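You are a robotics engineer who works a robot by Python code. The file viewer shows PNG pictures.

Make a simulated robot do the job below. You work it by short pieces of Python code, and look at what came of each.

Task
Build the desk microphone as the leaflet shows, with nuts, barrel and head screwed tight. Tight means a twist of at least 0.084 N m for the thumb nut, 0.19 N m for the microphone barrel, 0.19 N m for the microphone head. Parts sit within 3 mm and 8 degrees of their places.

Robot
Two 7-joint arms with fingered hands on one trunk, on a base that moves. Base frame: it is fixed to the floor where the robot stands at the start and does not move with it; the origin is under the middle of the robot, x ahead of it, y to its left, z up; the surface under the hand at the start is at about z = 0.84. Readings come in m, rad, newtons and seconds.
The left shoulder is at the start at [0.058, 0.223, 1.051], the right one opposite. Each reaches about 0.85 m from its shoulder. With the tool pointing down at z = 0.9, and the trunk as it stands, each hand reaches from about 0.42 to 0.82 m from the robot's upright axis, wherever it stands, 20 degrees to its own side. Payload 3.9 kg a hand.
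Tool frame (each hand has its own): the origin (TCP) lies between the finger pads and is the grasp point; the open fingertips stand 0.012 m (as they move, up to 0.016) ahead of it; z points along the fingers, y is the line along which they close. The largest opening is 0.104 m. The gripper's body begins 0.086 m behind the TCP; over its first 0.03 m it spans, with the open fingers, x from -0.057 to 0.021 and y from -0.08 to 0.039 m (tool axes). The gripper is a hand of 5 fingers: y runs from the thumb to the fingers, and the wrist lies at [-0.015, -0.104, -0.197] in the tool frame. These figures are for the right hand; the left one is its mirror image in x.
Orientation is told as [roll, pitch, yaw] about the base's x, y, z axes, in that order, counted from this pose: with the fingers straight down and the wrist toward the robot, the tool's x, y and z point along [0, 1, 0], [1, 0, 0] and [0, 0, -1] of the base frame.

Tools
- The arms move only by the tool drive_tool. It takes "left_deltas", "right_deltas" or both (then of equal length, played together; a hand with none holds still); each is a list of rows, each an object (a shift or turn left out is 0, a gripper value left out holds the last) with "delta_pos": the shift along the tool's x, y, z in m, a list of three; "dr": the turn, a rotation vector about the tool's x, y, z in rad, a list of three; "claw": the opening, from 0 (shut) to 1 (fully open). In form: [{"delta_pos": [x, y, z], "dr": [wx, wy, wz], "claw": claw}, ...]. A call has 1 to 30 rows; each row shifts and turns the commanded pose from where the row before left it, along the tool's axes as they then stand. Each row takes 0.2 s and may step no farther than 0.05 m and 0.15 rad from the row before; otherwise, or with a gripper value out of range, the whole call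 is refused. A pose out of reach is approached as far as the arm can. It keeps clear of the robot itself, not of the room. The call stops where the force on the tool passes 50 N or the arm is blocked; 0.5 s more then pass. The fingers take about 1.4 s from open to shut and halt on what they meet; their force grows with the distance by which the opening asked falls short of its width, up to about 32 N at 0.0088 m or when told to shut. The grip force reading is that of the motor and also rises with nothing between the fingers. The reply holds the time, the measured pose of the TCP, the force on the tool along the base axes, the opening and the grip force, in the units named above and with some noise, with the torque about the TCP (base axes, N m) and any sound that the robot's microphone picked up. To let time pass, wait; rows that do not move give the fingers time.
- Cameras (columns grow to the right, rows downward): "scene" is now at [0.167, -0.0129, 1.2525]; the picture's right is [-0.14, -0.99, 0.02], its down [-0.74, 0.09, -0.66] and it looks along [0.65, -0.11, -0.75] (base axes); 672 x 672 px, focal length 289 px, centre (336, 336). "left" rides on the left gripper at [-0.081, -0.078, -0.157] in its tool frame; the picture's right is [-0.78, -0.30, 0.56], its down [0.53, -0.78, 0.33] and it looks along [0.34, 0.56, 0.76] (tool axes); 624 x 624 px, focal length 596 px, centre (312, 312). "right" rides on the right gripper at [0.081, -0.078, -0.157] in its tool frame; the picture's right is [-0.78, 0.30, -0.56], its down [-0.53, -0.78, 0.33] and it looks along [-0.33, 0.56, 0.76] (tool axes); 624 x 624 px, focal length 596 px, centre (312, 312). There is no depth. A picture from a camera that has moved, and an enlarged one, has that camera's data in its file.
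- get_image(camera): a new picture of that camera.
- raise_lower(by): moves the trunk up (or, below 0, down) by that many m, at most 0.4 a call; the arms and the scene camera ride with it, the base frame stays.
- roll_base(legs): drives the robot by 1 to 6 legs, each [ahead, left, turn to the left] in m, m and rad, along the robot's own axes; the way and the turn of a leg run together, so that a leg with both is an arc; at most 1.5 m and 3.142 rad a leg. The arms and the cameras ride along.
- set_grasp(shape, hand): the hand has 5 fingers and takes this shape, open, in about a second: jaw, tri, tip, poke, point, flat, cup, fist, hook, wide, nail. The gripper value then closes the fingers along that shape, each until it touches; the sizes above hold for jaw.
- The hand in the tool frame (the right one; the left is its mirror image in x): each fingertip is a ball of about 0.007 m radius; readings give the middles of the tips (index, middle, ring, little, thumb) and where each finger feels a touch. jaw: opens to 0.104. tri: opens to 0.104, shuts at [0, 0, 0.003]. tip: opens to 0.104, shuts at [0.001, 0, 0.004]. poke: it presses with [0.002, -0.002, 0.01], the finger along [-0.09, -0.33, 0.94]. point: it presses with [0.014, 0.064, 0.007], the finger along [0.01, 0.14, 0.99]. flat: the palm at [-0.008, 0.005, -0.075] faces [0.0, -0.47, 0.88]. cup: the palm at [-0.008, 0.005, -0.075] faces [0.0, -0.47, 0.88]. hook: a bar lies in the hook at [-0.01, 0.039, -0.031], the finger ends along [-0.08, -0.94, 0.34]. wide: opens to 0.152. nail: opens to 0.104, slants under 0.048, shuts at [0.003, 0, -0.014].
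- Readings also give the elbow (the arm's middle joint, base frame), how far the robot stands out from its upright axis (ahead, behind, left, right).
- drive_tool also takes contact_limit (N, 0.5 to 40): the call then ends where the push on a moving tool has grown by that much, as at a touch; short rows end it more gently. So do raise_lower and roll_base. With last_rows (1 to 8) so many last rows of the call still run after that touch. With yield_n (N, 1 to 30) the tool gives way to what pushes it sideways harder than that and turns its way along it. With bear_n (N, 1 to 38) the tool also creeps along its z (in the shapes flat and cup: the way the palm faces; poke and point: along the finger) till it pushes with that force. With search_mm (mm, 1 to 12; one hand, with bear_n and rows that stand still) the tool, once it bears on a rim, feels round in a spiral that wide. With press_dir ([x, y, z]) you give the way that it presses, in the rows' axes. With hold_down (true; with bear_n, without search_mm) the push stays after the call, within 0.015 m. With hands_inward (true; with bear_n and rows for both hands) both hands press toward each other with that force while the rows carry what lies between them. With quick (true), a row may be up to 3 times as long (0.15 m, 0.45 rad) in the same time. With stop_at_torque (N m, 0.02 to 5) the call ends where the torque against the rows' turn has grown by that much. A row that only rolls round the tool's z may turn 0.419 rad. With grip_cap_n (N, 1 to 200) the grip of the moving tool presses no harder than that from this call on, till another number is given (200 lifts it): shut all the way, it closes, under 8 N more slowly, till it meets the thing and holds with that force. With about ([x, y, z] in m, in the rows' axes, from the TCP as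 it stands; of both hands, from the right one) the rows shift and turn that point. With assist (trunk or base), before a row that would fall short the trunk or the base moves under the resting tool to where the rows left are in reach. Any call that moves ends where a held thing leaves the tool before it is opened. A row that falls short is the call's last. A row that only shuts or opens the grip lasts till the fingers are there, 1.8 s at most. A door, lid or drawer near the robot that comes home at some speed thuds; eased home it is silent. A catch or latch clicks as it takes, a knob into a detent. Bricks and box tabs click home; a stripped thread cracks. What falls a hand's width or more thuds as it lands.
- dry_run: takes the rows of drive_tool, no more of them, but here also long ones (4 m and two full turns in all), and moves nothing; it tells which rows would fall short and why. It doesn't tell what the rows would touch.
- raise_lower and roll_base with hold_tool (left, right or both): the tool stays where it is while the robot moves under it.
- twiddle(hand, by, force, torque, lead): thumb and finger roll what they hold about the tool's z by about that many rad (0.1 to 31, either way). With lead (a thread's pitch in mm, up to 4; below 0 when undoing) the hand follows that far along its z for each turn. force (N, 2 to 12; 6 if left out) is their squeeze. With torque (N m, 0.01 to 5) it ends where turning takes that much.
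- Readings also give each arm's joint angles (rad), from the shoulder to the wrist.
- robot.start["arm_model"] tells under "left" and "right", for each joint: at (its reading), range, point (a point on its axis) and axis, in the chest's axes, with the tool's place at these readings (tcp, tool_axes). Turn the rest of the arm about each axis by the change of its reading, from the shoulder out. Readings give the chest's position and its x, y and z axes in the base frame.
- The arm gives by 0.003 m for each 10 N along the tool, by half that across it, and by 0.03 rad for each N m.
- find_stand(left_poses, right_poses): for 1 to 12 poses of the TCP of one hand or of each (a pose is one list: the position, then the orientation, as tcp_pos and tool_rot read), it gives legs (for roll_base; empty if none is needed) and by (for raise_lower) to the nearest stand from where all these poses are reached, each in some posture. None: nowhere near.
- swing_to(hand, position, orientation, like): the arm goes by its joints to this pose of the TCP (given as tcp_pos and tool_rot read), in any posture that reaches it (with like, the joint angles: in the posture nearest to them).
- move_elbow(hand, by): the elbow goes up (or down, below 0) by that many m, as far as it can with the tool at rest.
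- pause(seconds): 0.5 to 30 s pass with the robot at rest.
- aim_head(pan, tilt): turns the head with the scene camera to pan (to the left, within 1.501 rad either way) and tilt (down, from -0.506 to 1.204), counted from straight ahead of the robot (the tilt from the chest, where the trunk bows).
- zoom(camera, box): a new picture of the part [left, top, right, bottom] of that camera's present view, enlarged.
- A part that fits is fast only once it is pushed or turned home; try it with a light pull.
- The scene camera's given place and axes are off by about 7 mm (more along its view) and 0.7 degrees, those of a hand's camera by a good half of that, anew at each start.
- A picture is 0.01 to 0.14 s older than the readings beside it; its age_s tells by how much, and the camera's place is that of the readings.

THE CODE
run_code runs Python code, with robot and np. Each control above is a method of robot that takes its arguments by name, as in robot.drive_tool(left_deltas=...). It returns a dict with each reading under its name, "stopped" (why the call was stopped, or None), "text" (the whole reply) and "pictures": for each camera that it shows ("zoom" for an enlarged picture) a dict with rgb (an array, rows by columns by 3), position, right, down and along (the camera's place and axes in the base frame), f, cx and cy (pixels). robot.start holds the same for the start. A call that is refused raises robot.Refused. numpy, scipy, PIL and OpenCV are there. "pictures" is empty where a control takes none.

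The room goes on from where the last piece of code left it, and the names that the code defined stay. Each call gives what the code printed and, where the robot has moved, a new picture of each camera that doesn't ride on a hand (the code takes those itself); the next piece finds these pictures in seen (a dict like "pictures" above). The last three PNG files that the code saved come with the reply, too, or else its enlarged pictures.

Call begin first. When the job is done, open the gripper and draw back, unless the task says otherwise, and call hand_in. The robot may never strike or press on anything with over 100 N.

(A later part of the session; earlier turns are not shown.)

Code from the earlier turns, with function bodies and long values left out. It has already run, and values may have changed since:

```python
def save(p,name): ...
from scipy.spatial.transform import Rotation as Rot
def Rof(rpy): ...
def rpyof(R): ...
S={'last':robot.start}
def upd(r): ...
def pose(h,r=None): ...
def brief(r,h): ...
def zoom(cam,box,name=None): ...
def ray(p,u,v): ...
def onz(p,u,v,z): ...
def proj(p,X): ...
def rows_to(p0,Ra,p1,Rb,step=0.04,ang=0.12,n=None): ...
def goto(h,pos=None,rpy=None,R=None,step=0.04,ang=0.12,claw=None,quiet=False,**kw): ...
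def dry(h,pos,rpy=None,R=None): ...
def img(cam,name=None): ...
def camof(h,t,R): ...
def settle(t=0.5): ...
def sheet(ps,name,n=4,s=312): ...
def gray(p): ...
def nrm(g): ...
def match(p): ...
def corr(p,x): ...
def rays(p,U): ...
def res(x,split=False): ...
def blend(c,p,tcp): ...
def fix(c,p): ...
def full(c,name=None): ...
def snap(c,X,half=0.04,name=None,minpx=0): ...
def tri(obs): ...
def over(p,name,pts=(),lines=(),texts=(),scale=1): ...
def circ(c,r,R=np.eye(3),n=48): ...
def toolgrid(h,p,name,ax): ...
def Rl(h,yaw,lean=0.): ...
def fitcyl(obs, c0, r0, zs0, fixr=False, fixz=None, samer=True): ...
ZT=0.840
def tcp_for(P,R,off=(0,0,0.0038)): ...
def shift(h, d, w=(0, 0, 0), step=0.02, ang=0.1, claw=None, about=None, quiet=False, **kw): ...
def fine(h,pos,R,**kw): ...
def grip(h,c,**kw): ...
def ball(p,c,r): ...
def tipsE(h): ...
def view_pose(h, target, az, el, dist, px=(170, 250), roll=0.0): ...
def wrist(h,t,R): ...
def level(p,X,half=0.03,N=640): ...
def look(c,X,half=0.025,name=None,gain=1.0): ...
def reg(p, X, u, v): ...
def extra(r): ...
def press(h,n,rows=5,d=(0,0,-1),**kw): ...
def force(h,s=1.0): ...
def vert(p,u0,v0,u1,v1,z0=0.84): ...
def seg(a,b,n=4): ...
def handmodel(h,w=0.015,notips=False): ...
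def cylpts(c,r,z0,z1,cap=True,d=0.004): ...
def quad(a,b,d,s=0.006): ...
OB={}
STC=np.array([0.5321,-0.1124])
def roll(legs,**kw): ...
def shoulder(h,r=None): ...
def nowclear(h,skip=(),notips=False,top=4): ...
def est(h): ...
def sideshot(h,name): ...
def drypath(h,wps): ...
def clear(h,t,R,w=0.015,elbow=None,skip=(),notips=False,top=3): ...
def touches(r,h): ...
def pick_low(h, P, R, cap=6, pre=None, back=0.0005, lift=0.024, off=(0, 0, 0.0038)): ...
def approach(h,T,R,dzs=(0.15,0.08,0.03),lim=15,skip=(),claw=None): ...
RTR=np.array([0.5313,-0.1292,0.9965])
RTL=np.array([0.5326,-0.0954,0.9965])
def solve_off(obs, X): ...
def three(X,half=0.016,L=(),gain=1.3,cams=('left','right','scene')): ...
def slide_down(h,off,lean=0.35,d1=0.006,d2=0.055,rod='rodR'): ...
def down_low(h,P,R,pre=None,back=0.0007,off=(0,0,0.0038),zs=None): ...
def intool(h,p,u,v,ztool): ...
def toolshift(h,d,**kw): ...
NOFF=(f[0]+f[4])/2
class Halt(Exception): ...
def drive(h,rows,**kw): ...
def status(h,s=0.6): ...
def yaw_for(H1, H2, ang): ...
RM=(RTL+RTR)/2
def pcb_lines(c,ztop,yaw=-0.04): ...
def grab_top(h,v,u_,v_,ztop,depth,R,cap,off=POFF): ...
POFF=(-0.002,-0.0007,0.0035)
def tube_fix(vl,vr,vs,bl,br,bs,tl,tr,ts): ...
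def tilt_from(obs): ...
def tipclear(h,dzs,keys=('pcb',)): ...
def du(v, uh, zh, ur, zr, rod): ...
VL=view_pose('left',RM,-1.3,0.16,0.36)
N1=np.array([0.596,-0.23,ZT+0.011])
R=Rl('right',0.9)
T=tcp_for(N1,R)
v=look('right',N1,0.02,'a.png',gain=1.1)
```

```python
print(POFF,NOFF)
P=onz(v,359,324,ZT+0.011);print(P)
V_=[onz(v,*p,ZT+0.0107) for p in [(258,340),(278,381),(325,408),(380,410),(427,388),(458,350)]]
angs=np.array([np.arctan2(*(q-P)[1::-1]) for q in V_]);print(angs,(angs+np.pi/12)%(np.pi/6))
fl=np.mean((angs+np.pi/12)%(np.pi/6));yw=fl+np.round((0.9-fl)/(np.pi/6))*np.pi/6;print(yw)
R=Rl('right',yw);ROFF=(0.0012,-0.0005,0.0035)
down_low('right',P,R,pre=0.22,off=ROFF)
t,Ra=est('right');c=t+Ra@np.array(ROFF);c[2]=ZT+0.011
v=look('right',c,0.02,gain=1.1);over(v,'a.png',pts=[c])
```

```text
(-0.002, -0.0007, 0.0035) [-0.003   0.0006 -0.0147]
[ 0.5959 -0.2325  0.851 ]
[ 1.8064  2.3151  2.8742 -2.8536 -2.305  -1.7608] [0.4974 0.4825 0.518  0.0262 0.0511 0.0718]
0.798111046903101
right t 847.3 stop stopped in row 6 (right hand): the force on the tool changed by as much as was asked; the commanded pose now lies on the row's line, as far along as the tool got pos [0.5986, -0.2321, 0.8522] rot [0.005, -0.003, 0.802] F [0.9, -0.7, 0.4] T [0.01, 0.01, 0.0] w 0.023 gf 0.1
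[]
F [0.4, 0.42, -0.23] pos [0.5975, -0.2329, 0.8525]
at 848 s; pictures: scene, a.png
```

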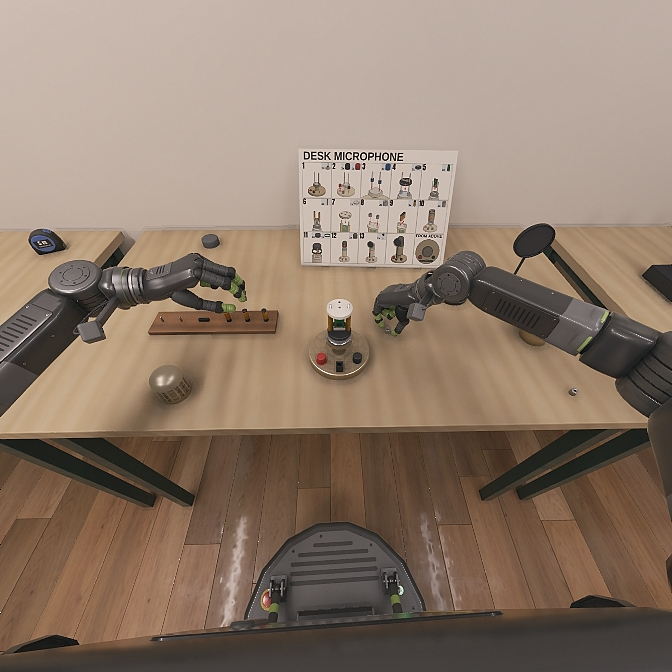

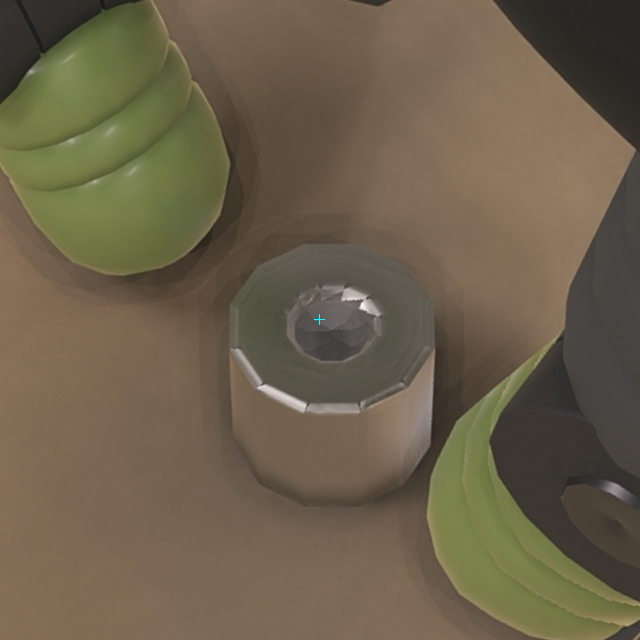

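```python
P=onz(v,333,325,ZT+0.011);print((P-c)*1000)
shift('right',[0,0,0.001],quiet=True)
shift('right',[*(P-c)[:2],0],w=[0,0,0.262],about=c,quiet=True)
r=shift('right',[0,0,-0.003],step=0.001,contact_limit=2.5)
shift('right',[0,0,0.0007],quiet=True);force('right',0.5)
t,Ra=est('right');c=t+Ra@np.array(ROFF);c[2]=ZT+0.011
v=look('right',c,0.02,gain=1.1);over(v,'a.png',pts=[c])
```

```text
[-0.3856 -0.8107  0.    ]
right t 850.7 stop None pos [0.597, -0.2342, 0.8528] rot [0.002, -0.001, 1.06] F [0.7, -0.7, 2.8] T [-0.06, 0.03, 0.02] w 0.0227 gf 0.1
F [-0.14, -0.08, 0.35] pos [0.5969, -0.2344, 0.8527]
at 852 s; pictures: scene, a.png
```

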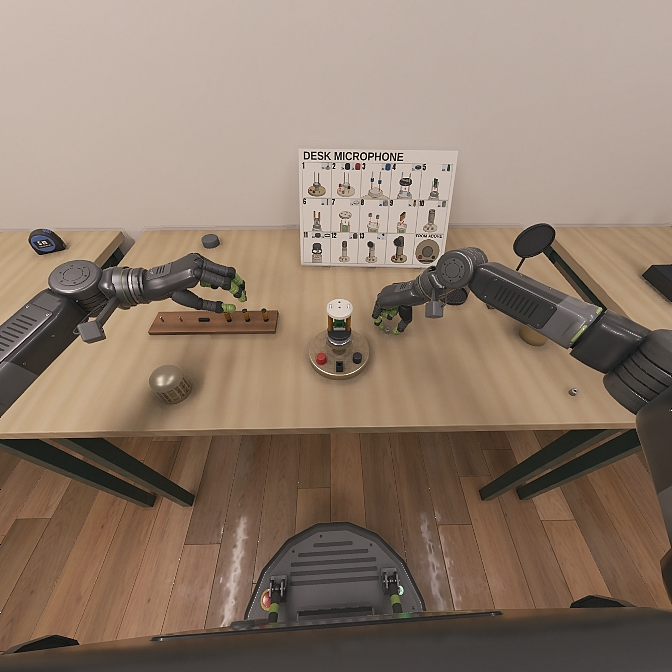

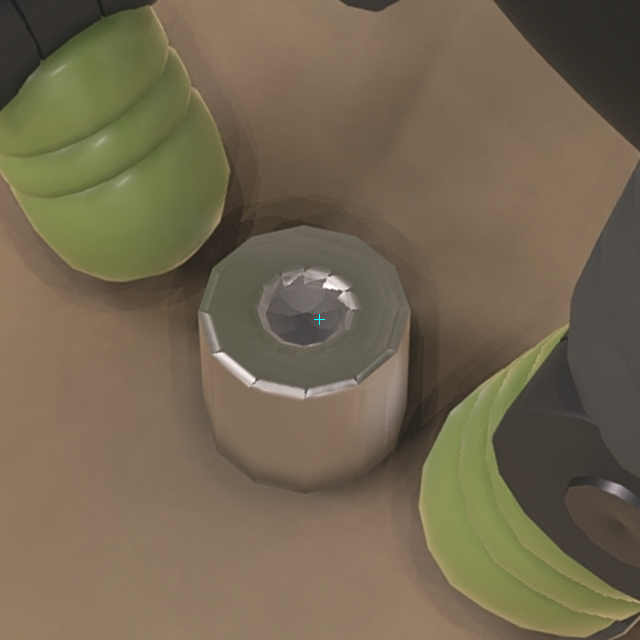

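```python
print(intool('right',v,306,309,0.0016))
grip('right',0.0,grip_cap_n=5)
status('right')
shift('right',[0,0,0.016],step=0.004,quiet=True);status('right',1.5)
t,Ra=est('right');c=t+Ra@np.array([0.0012,0,0.0016])
v=look('right',c,0.02,gain=1.1);over(v,'a.png',pts=[c])
vs=look('scene',c,0.02,'b.png',gain=1.2)
```

```text
[0.001  0.0009 0.0016]
right t 853.0 stop None pos [0.5968, -0.2339, 0.8527] rot [0.002, -0.001, 1.06] F [0.1, -0.9, 1.5] T [-0.05, 0.0, 0.01] w 0.0089 gf 5.0
['right_fingertips: [[-0.0003, 0.0097, 0.0043], [-0.009, -0.0039, -0.0486], [-0.0252, -0.0069, -0.0573], [-0.0361, -0.0085, -0.0633], [-0.0001, -0.0127, 0.0038]]', 'right_touch: [[0.0006, 0.0048, 0.0035], -, -, -, [0.001, -0.0092, 0.0041]]']
['right_touch: [[0.0013, 0.0057, 0.0061], -, -, -, [0.0017, -0.0083, 0.0026]]']
  tips [0.0016, 0.0087, 0.0039] [-0.0096, -0.0039, -0.0537] [-0.0001, -0.0127, 0.0038] w 0.0061 gf 4.6 F [0.0, 0.18, 1.81] z 0.8531
['right_touch: [[0.0014, 0.0048, 0.0045], -, -, -, [0.0011, -0.0069, 0.0034]]']
  tips [0.0004, 0.0095, 0.004] [-0.0076, -0.0024, -0.0571] [-0.0001, -0.0127, 0.0038] w 0.0058 gf 5.1 F [-0.07, 0.08, 0.05] z 0.8677
at 856 s; pictures: scene, a.png, b.png
```

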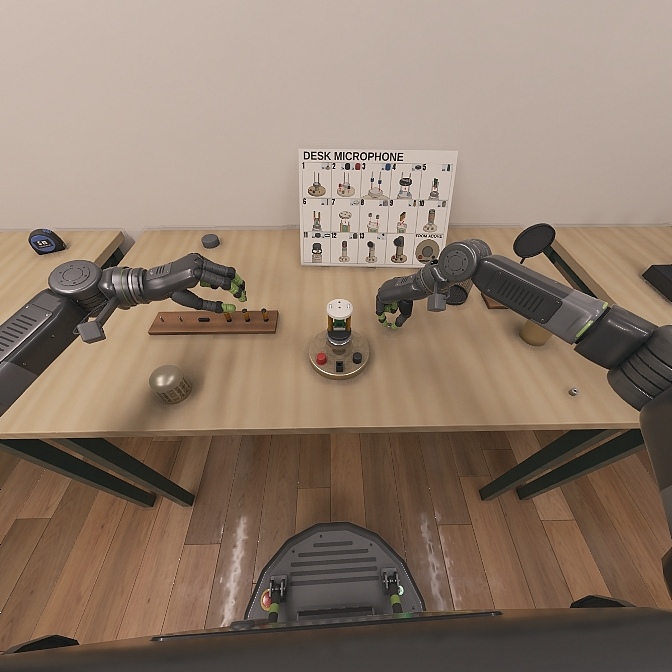

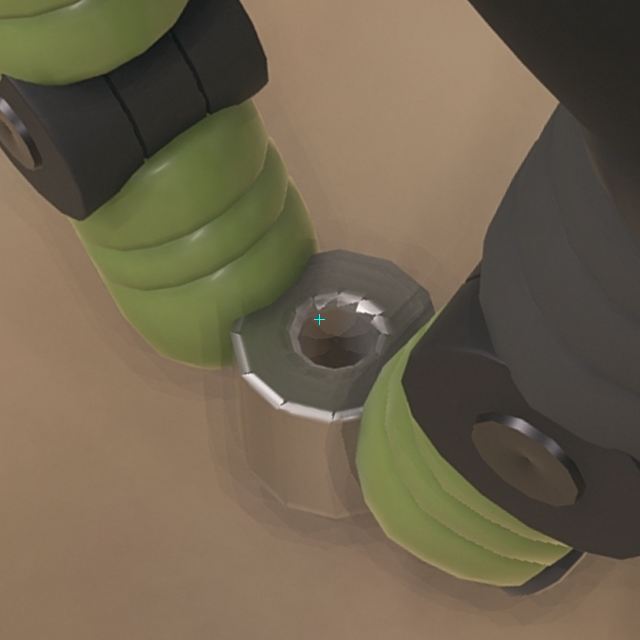

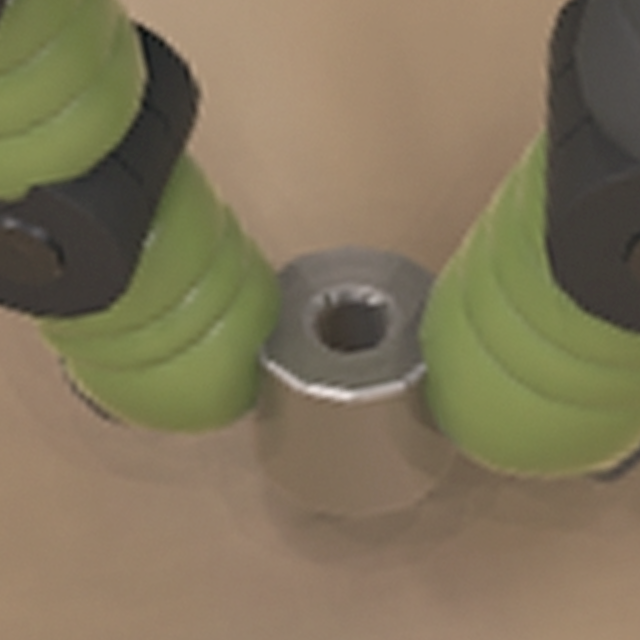

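```python
NT=intool('right',v,336,334,0.0016);print(NT)
shift('right',[0,0,0.16],step=0.025,quiet=True);status('right')
R=Rl('right',0.6)
Tt=tcp_for([RTR[0],RTR[1],RTR[2]+0.011+0.008],R,NT);print(Tt)
goto('right',Tt+[0,0,0.015],R=R,step=0.02,quiet=True);nowclear('right')
goto('right',Tt,R=R,step=0.005);status('right')
vl,vr,vs=three(RTR+[0,0,0.006],0.022)
```

```text
[ 0.0013 -0.0015  0.0016]
['right_touch: [[0.001, 0.0044, 0.0045], -, -, -, [0.0006, -0.0074, 0.0031]]']
  tips [0.0004, 0.0095, 0.004] [-0.0076, -0.0024, -0.0571] [-0.0001, -0.0127, 0.0038] w 0.0058 gf 5.2 F [-0.48, -0.17, -0.19] z 1.0276
[ 0.5332 -0.1294  1.0171]
right clear [(24, 'rodR'), (32, 'plate'), (33, 'rodL'), (40, 'tubeR')] upper arm (237, 'barrel') elbow [ 0.3428 -0.4759  1.1564]
right t 862.0 stop None pos [0.5322, -0.131, 1.017] rot [-0.002, 0.006, 0.602] F [0.1, -0.3, -0.2] T [0.01, -0.01, 0.02] w 0.0058 gf 5.0
['right_touch: [[0.0008, 0.0044, 0.0038], -, -, -, [0.0012, -0.0068, 0.0027]]']
  tips [0.0004, 0.0095, 0.004] [-0.0076, -0.0024, -0.0571] [-0.0001, -0.0127, 0.0038] w 0.0058 gf 5.2 F [-0.08, -0.32, -0.39] z 1.0166
at 863 s; pictures: scene, a.png, b.png, c.png
```

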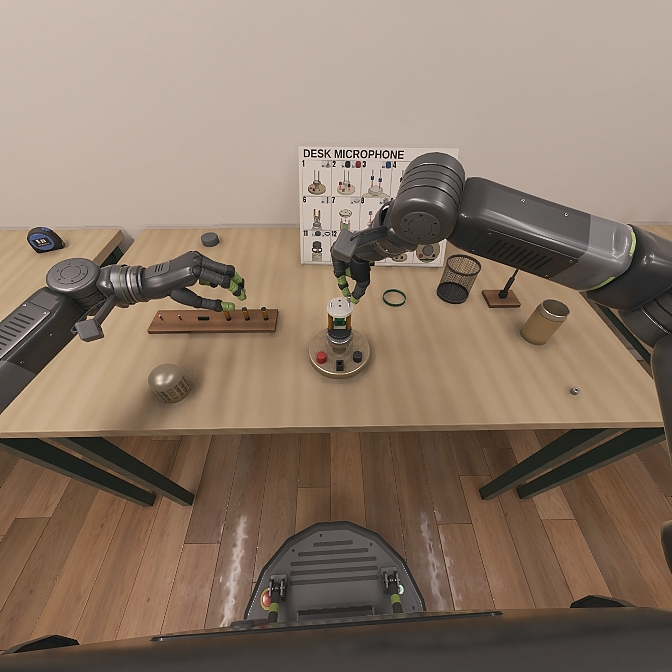

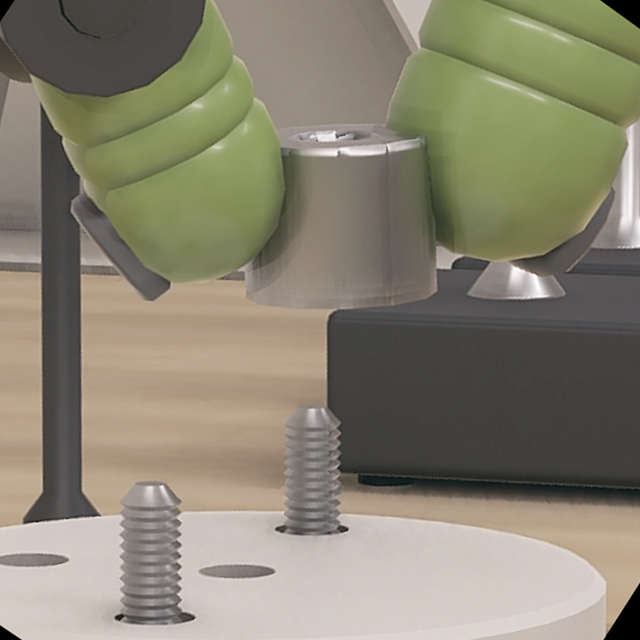

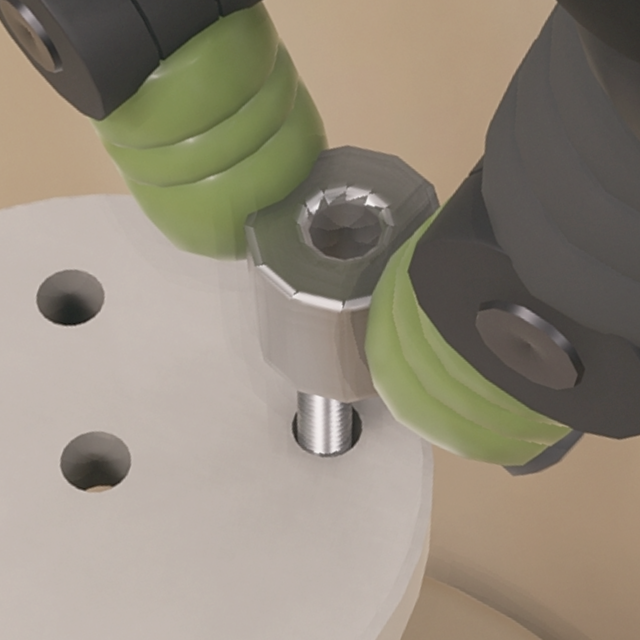

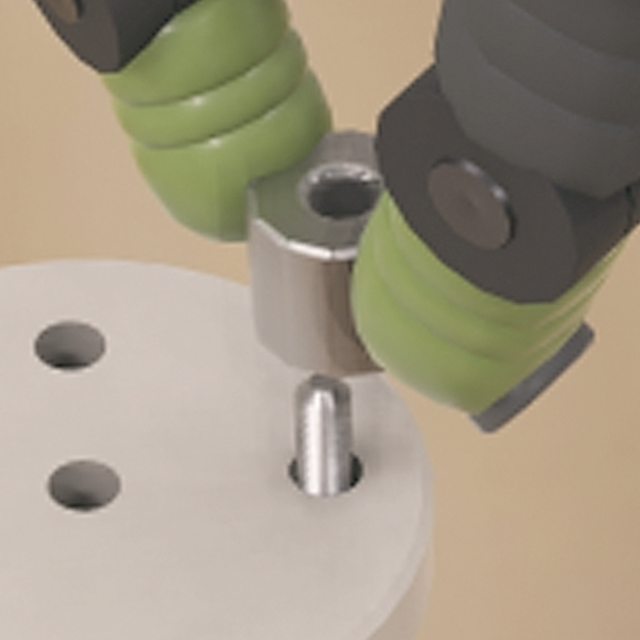

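```python
tl=tilt_from([(vl,-0.05),(vs,-0.025),(vr,-0.05)])
off=solve_off([(vl,341.5-313),(vs,349-324),(vr,353.5-326)],RTR)
B=np.array([RTR[0]+off[0],RTR[1]+off[1],RTR[2]+0.0075])
w=np.cross([tl[0],tl[1],1],[0,0,1])
shift('right',[-off[0],-off[1],-0.005],w,about=B,step=0.003,ang=0.03)
vl,vr,vs=three(RTR+[0,0,0.003],0.016)
```

```text
tilt [0.0446 0.0305] [-0.001  -0.0106  0.011 ]
offset mm [-1.6 -1.6] resid [ 0.    0.05 -0.05]
right t 863.9 stop None pos [0.5338, -0.1288, 1.013] rot [-0.003, -0.045, 0.602] F [0.6, 0.0, 0.1] T [-0.01, 0.0, 0.01] w 0.0058 gf 4.9
at 864 s; pictures: scene, a.png, b.png, c.png
```

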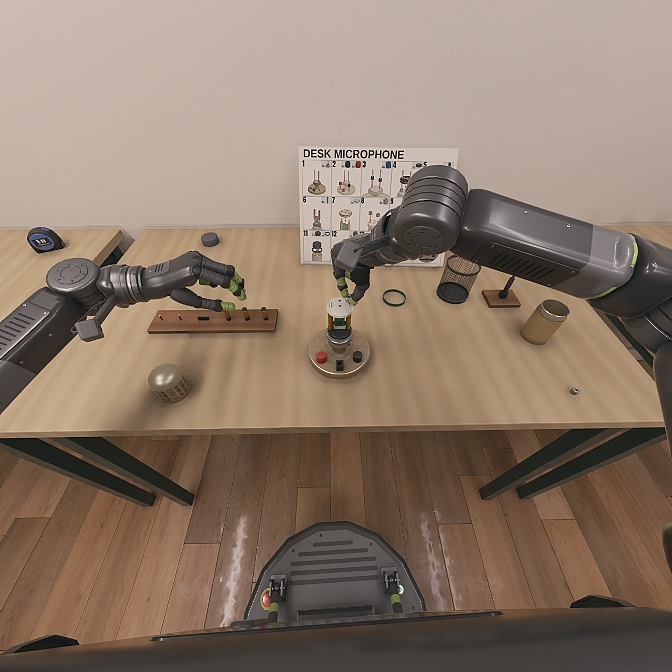

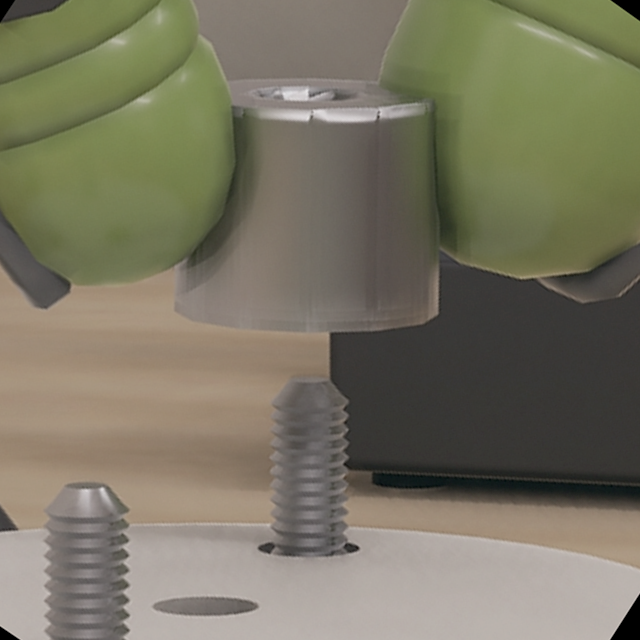

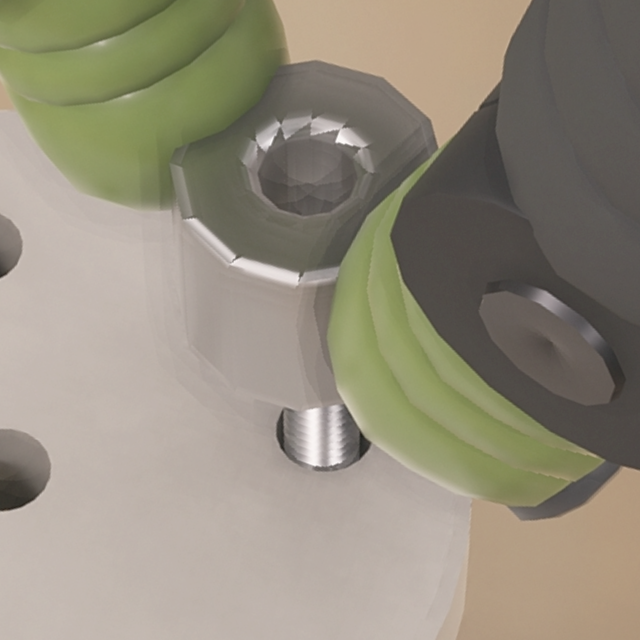

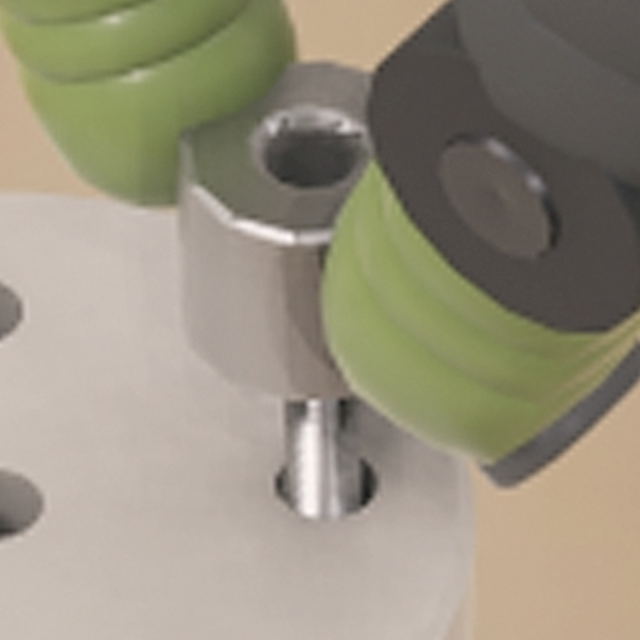

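```python
off=solve_off([(vl,307-310),(vs,313-322),(vr,309-322)],RTR)
shift('right',[-off[0],-off[1],-0.0015],step=0.003,quiet=True)
vl,vr,vs=three(RTR+[0,0,0.003],0.016)
```

```text
offset mm [0.01 0.56] resid [-0.01 -0.1   0.11]
at 865 s; pictures: scene, a.png, b.png, c.png
```

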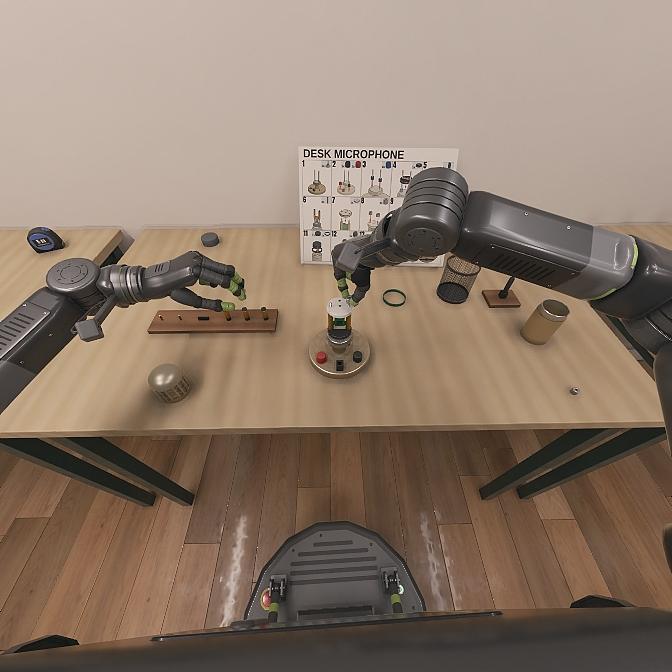

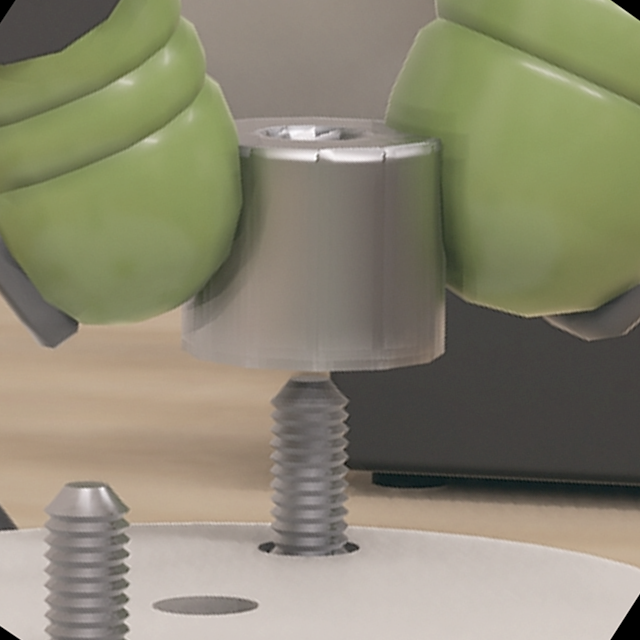

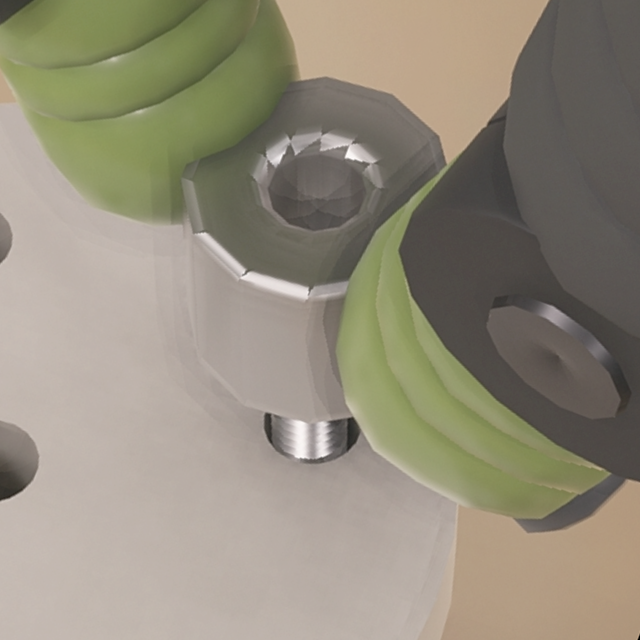

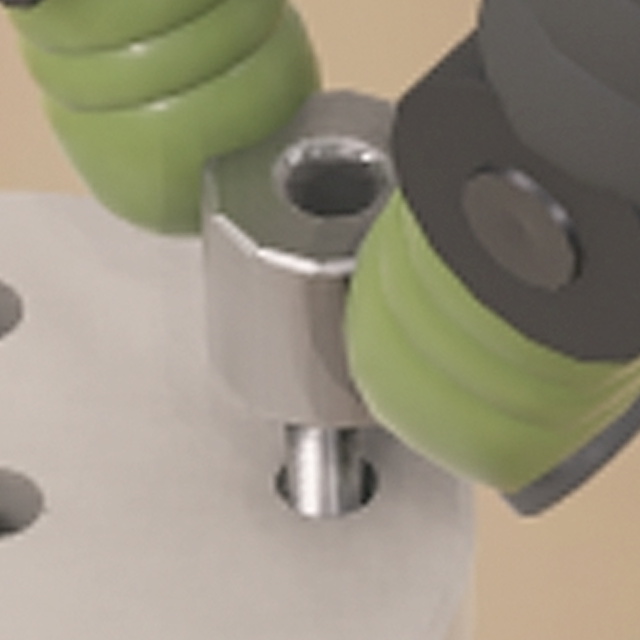

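```python
off=solve_off([(vl,314-310),(vs,335-322),(vr,318-310)],RTR)
shift('right',[-off[0]*0.8,-off[1]*0.8,-0.0005],step=0.003,quiet=True)
r=shift('right',[0,0,-0.004],step=0.0006,contact_limit=2.5);force('right');status('right')
vl,vr,vs=three(RTR+[0,0,0.003],0.016)
```

```text
offset mm [-0.06 -0.53] resid [-0.01 -0.12  0.12]
right t 867.5 stop None pos [0.5343, -0.1297, 1.0053] rot [-0.002, -0.043, 0.601] F [-0.3, -0.4, 0.8] T [0.0, 0.03, -0.04] w 0.0058 gf 5.2
F [0.24, -0.34, -0.26] pos [0.5344, -0.1298, 1.0054]
['right_touch: [[0.0014, 0.0042, 0.0041], -, -, -, [0.0006, -0.007, 0.0027]]']
  tips [0.0004, 0.0095, 0.004] [-0.0076, -0.0024, -0.0571] [-0.0001, -0.0127, 0.0038] w 0.0058 gf 4.9 F [0.4, 0.09, -0.06] z 1.0055
at 870 s; pictures: scene, a.png, b.png, c.png
```

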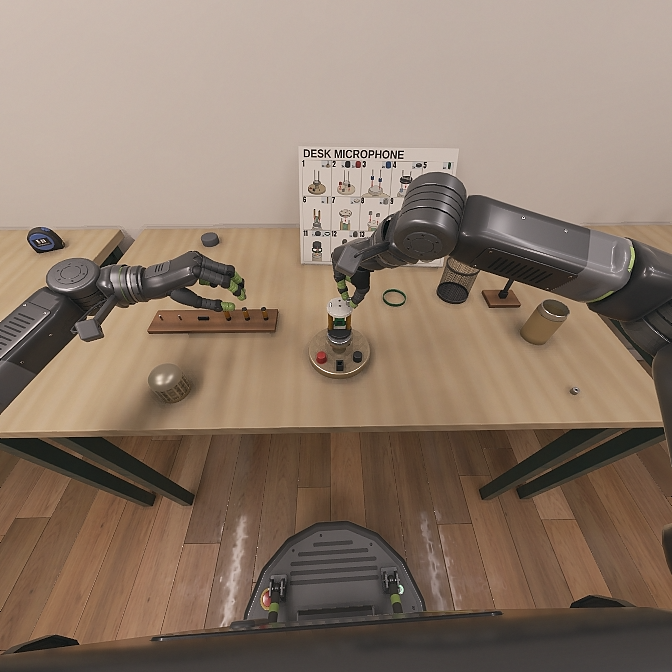

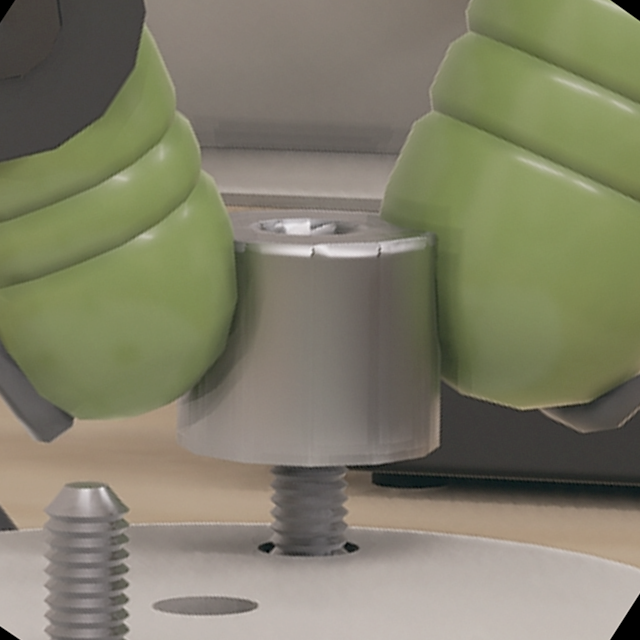

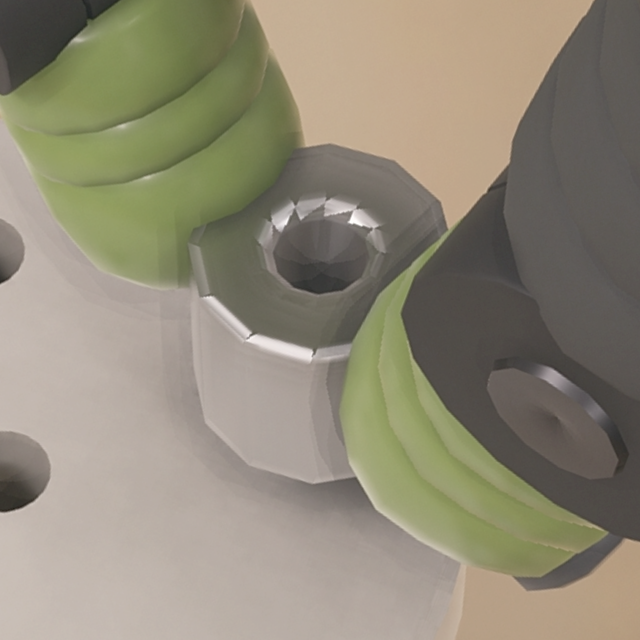

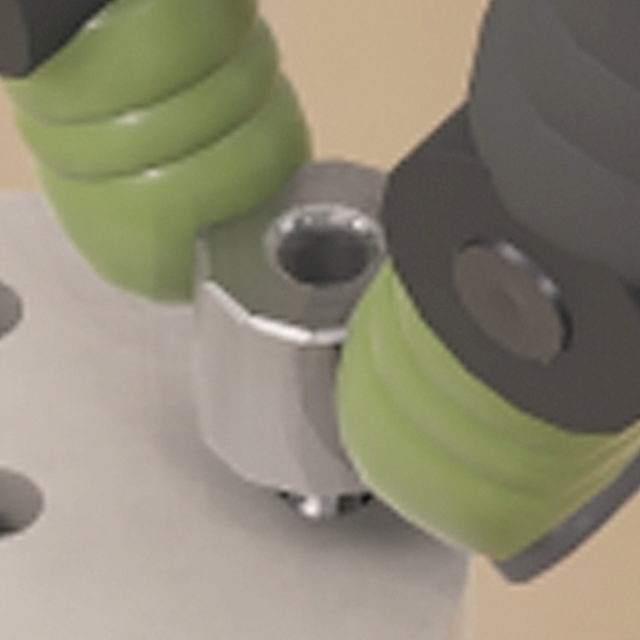

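```python
r=shift('right',[0,0,-0.003],step=0.0005,contact_limit=2.5);force('right');status('right')
vl,vr,vs=three(RTR+[0,0,-0.002],0.016)
```

```text
right t 871.1 stop None pos [0.5329, -0.1287, 1.0027] rot [-0.001, -0.044, 0.601] F [-0.2, 0.1, -0.8] T [0.0, -0.06, 0.01] w 0.0057 gf 5.0
F [-0.06, 0.47, -0.11] pos [0.5329, -0.1287, 1.0026]
['right_touch: [[0.0011, 0.0054, 0.003], -, -, -, [0.0013, -0.0077, 0.0035]]']
  tips [0.0008, 0.0106, 0.0054] [-0.0076, -0.0024, -0.0571] [0.0003, -0.0137, 0.0027] w 0.0054 gf 5.3 F [-0.14, -0.53, -0.37] z 1.0026
at 873 s; pictures: scene, a.png, b.png, c.png
```

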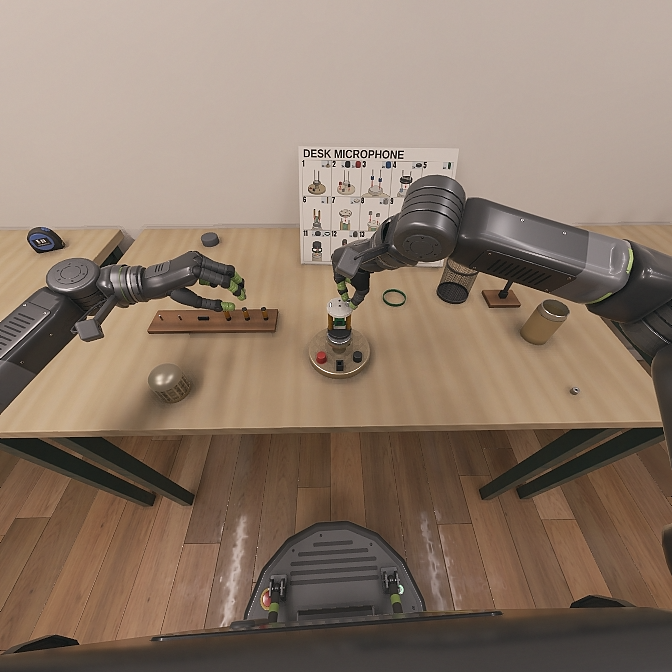

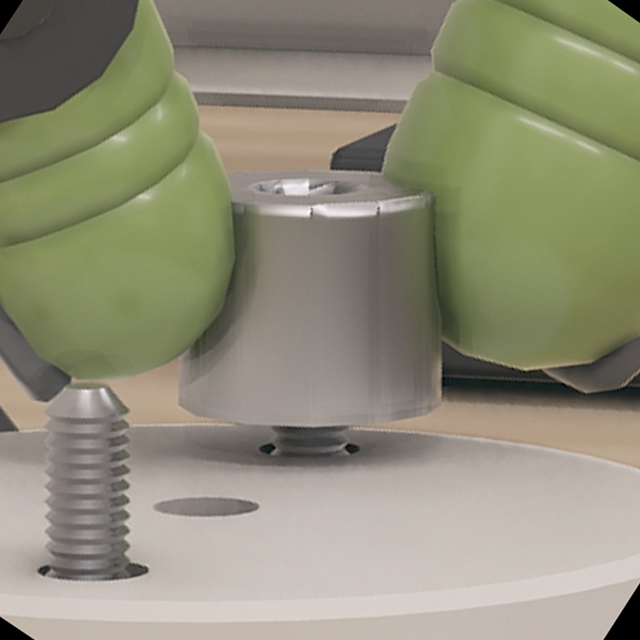

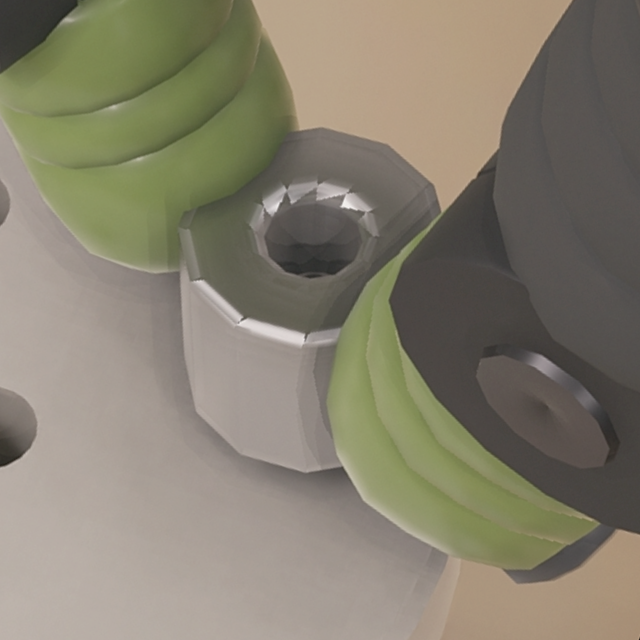

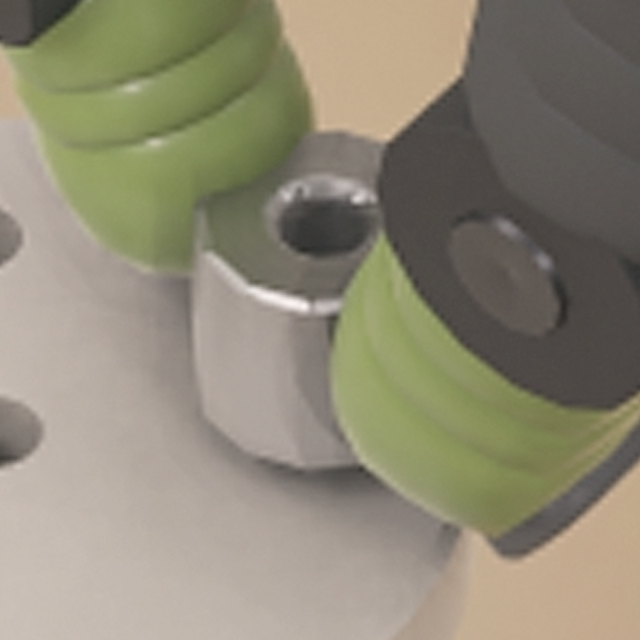

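```python
r=shift('right',[0,0,-0.002],step=0.0004,contact_limit=2.5);force('right');status('right')
vl,vr,vs=three(RTR+[0,0,-0.002],0.016)
```

```text
right t 874.4 stop None pos [0.5351, -0.128, 1.0027] rot [0.0, -0.046, 0.602] F [0.4, -0.1, 1.8] T [0.0, 0.0, 0.02] w 0.0054 gf 5.1
F [-0.06, -0.63, 2.62] pos [0.5351, -0.1281, 1.0026]
['right_touch: [[0.0013, 0.0048, 0.0042], -, -, -, [0.001, -0.0063, 0.0037]]']
  tips [0.0011, 0.0099, 0.0036] [-0.0076, -0.0024, -0.0571] [0.0019, -0.0132, 0.0028] w 0.0054 gf 5.2 F [0.07, -0.83, 2.24] z 1.0026
at 877 s; pictures: scene, a.png, b.png, c.png
```

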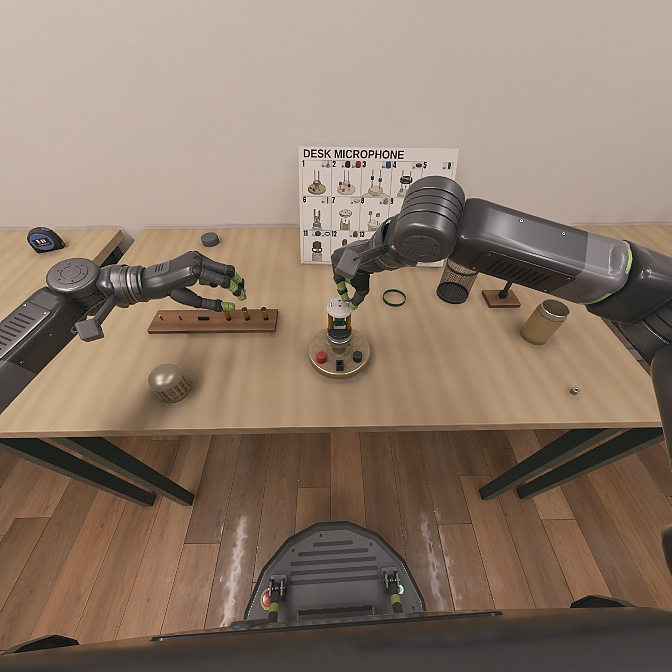

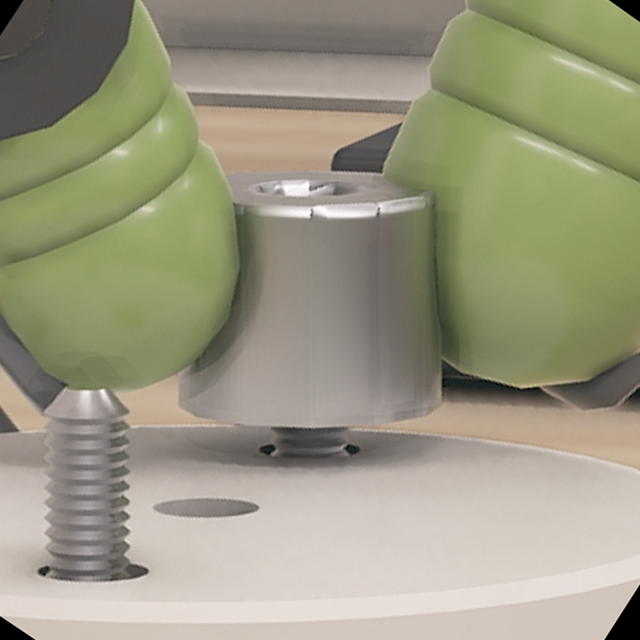

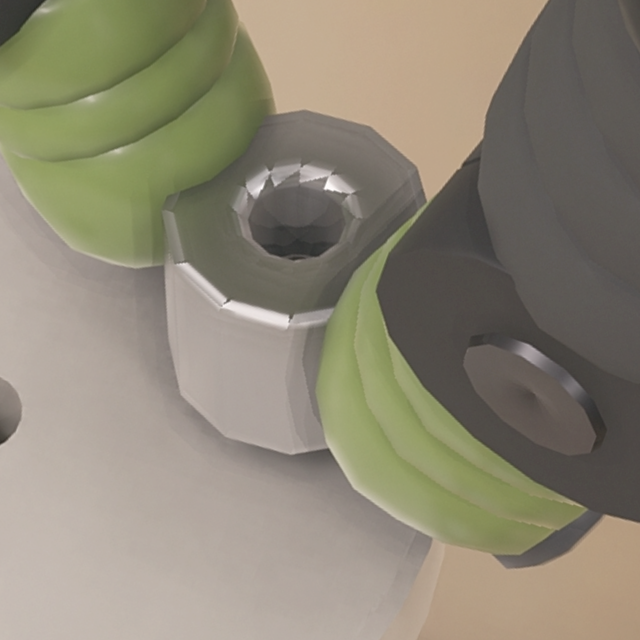

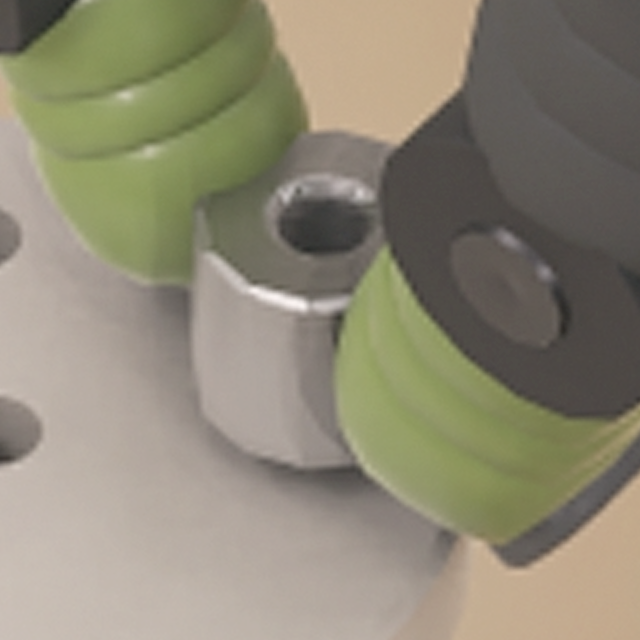

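```python
base0=look('scene',[STC[0],STC[1],0.865],0.08)
shift('right',[0,0,0.0008],quiet=True)
t,Ra=pose('right');R=Rl('right',0.6)
shift('right',[0,0,0],w=Rot.from_matrix(R@Ra.T).as_rotvec(),about=t+Ra@np.array([0.001,-0.001,0.0035]),ang=0.02,quiet=True);force('right',0.5)
def tw(h,**kw):
    r=upd(robot.twiddle(hand=h,**kw))
    print('\n'.join(l for l in r['text'].split('\n') if not any(l.startswith(k) for k in ('left_','right_','trunk','robot x','stands','chest','head pan','left joints','right joints'))));brief(r,h);return r
r=tw('right',by=6.3,force=5,torque=0.04,lead=0.7)
vl,vr,vs=three(RTR+[0,0,-0.002],0.016)
```

```text
F [0.33, -0.24, 2.02] pos [0.5353, -0.1279, 1.0024]
time: 897.2
fingers rolled: 6.353
strokes: 9
right t 897.2 stop None pos [0.5344, -0.1289, 1.002] rot [0.003, -0.002, 0.595] F [0.1, 0.1, -1.3] T [-0.01, 0.04, 0.03] w 0.0088 gf 0.1
at 898 s; pictures: scene, a.png, b.png, c.png
```

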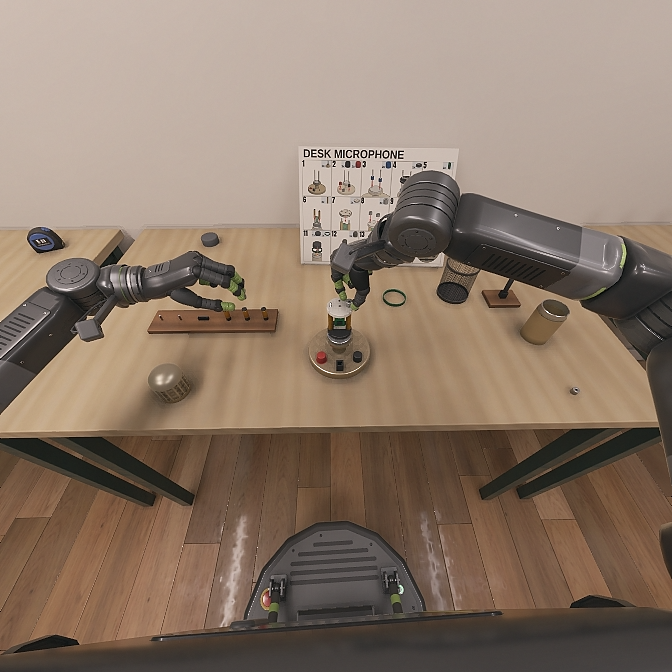

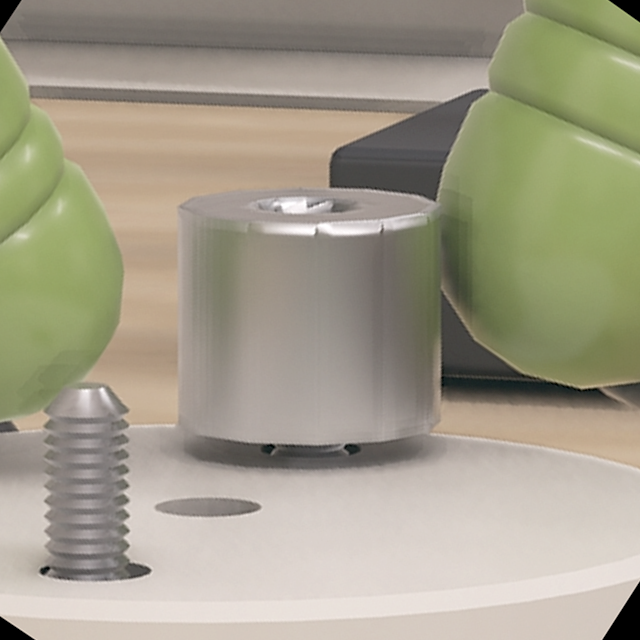

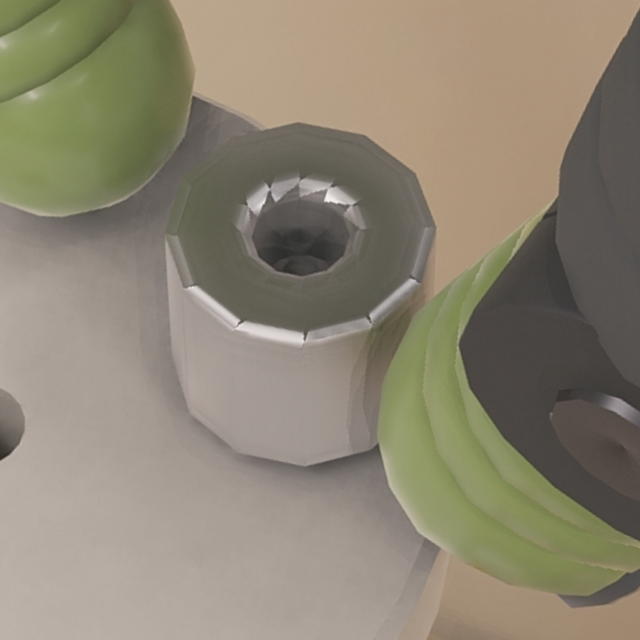

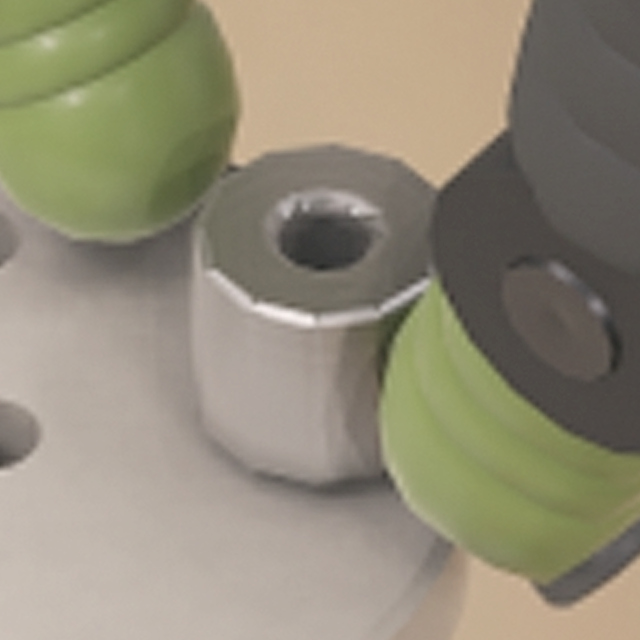

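```python
shift('right',[0,0,0.0006],quiet=True)
r=tw('right',by=14,force=6,torque=0.04,lead=0.7)
vl,vr,vs=three(RTR+[0,0,-0.002],0.016)
```

```text
time: 941.5
fingers rolled: 11.345
strokes: 15
stopped: the twist at the wrist rose to the torque asked for
right t 941.5 stop the twist at the wrist rose to the torque asked for pos [0.534, -0.1279, 1.0003] rot [0.002, 0.001, 0.58] F [-0.3, 0.7, 0.4] T [0.01, -0.02, 0.01] w 0.0342 gf 0.1
at 942 s; pictures: scene, a.png, b.png, c.png
```

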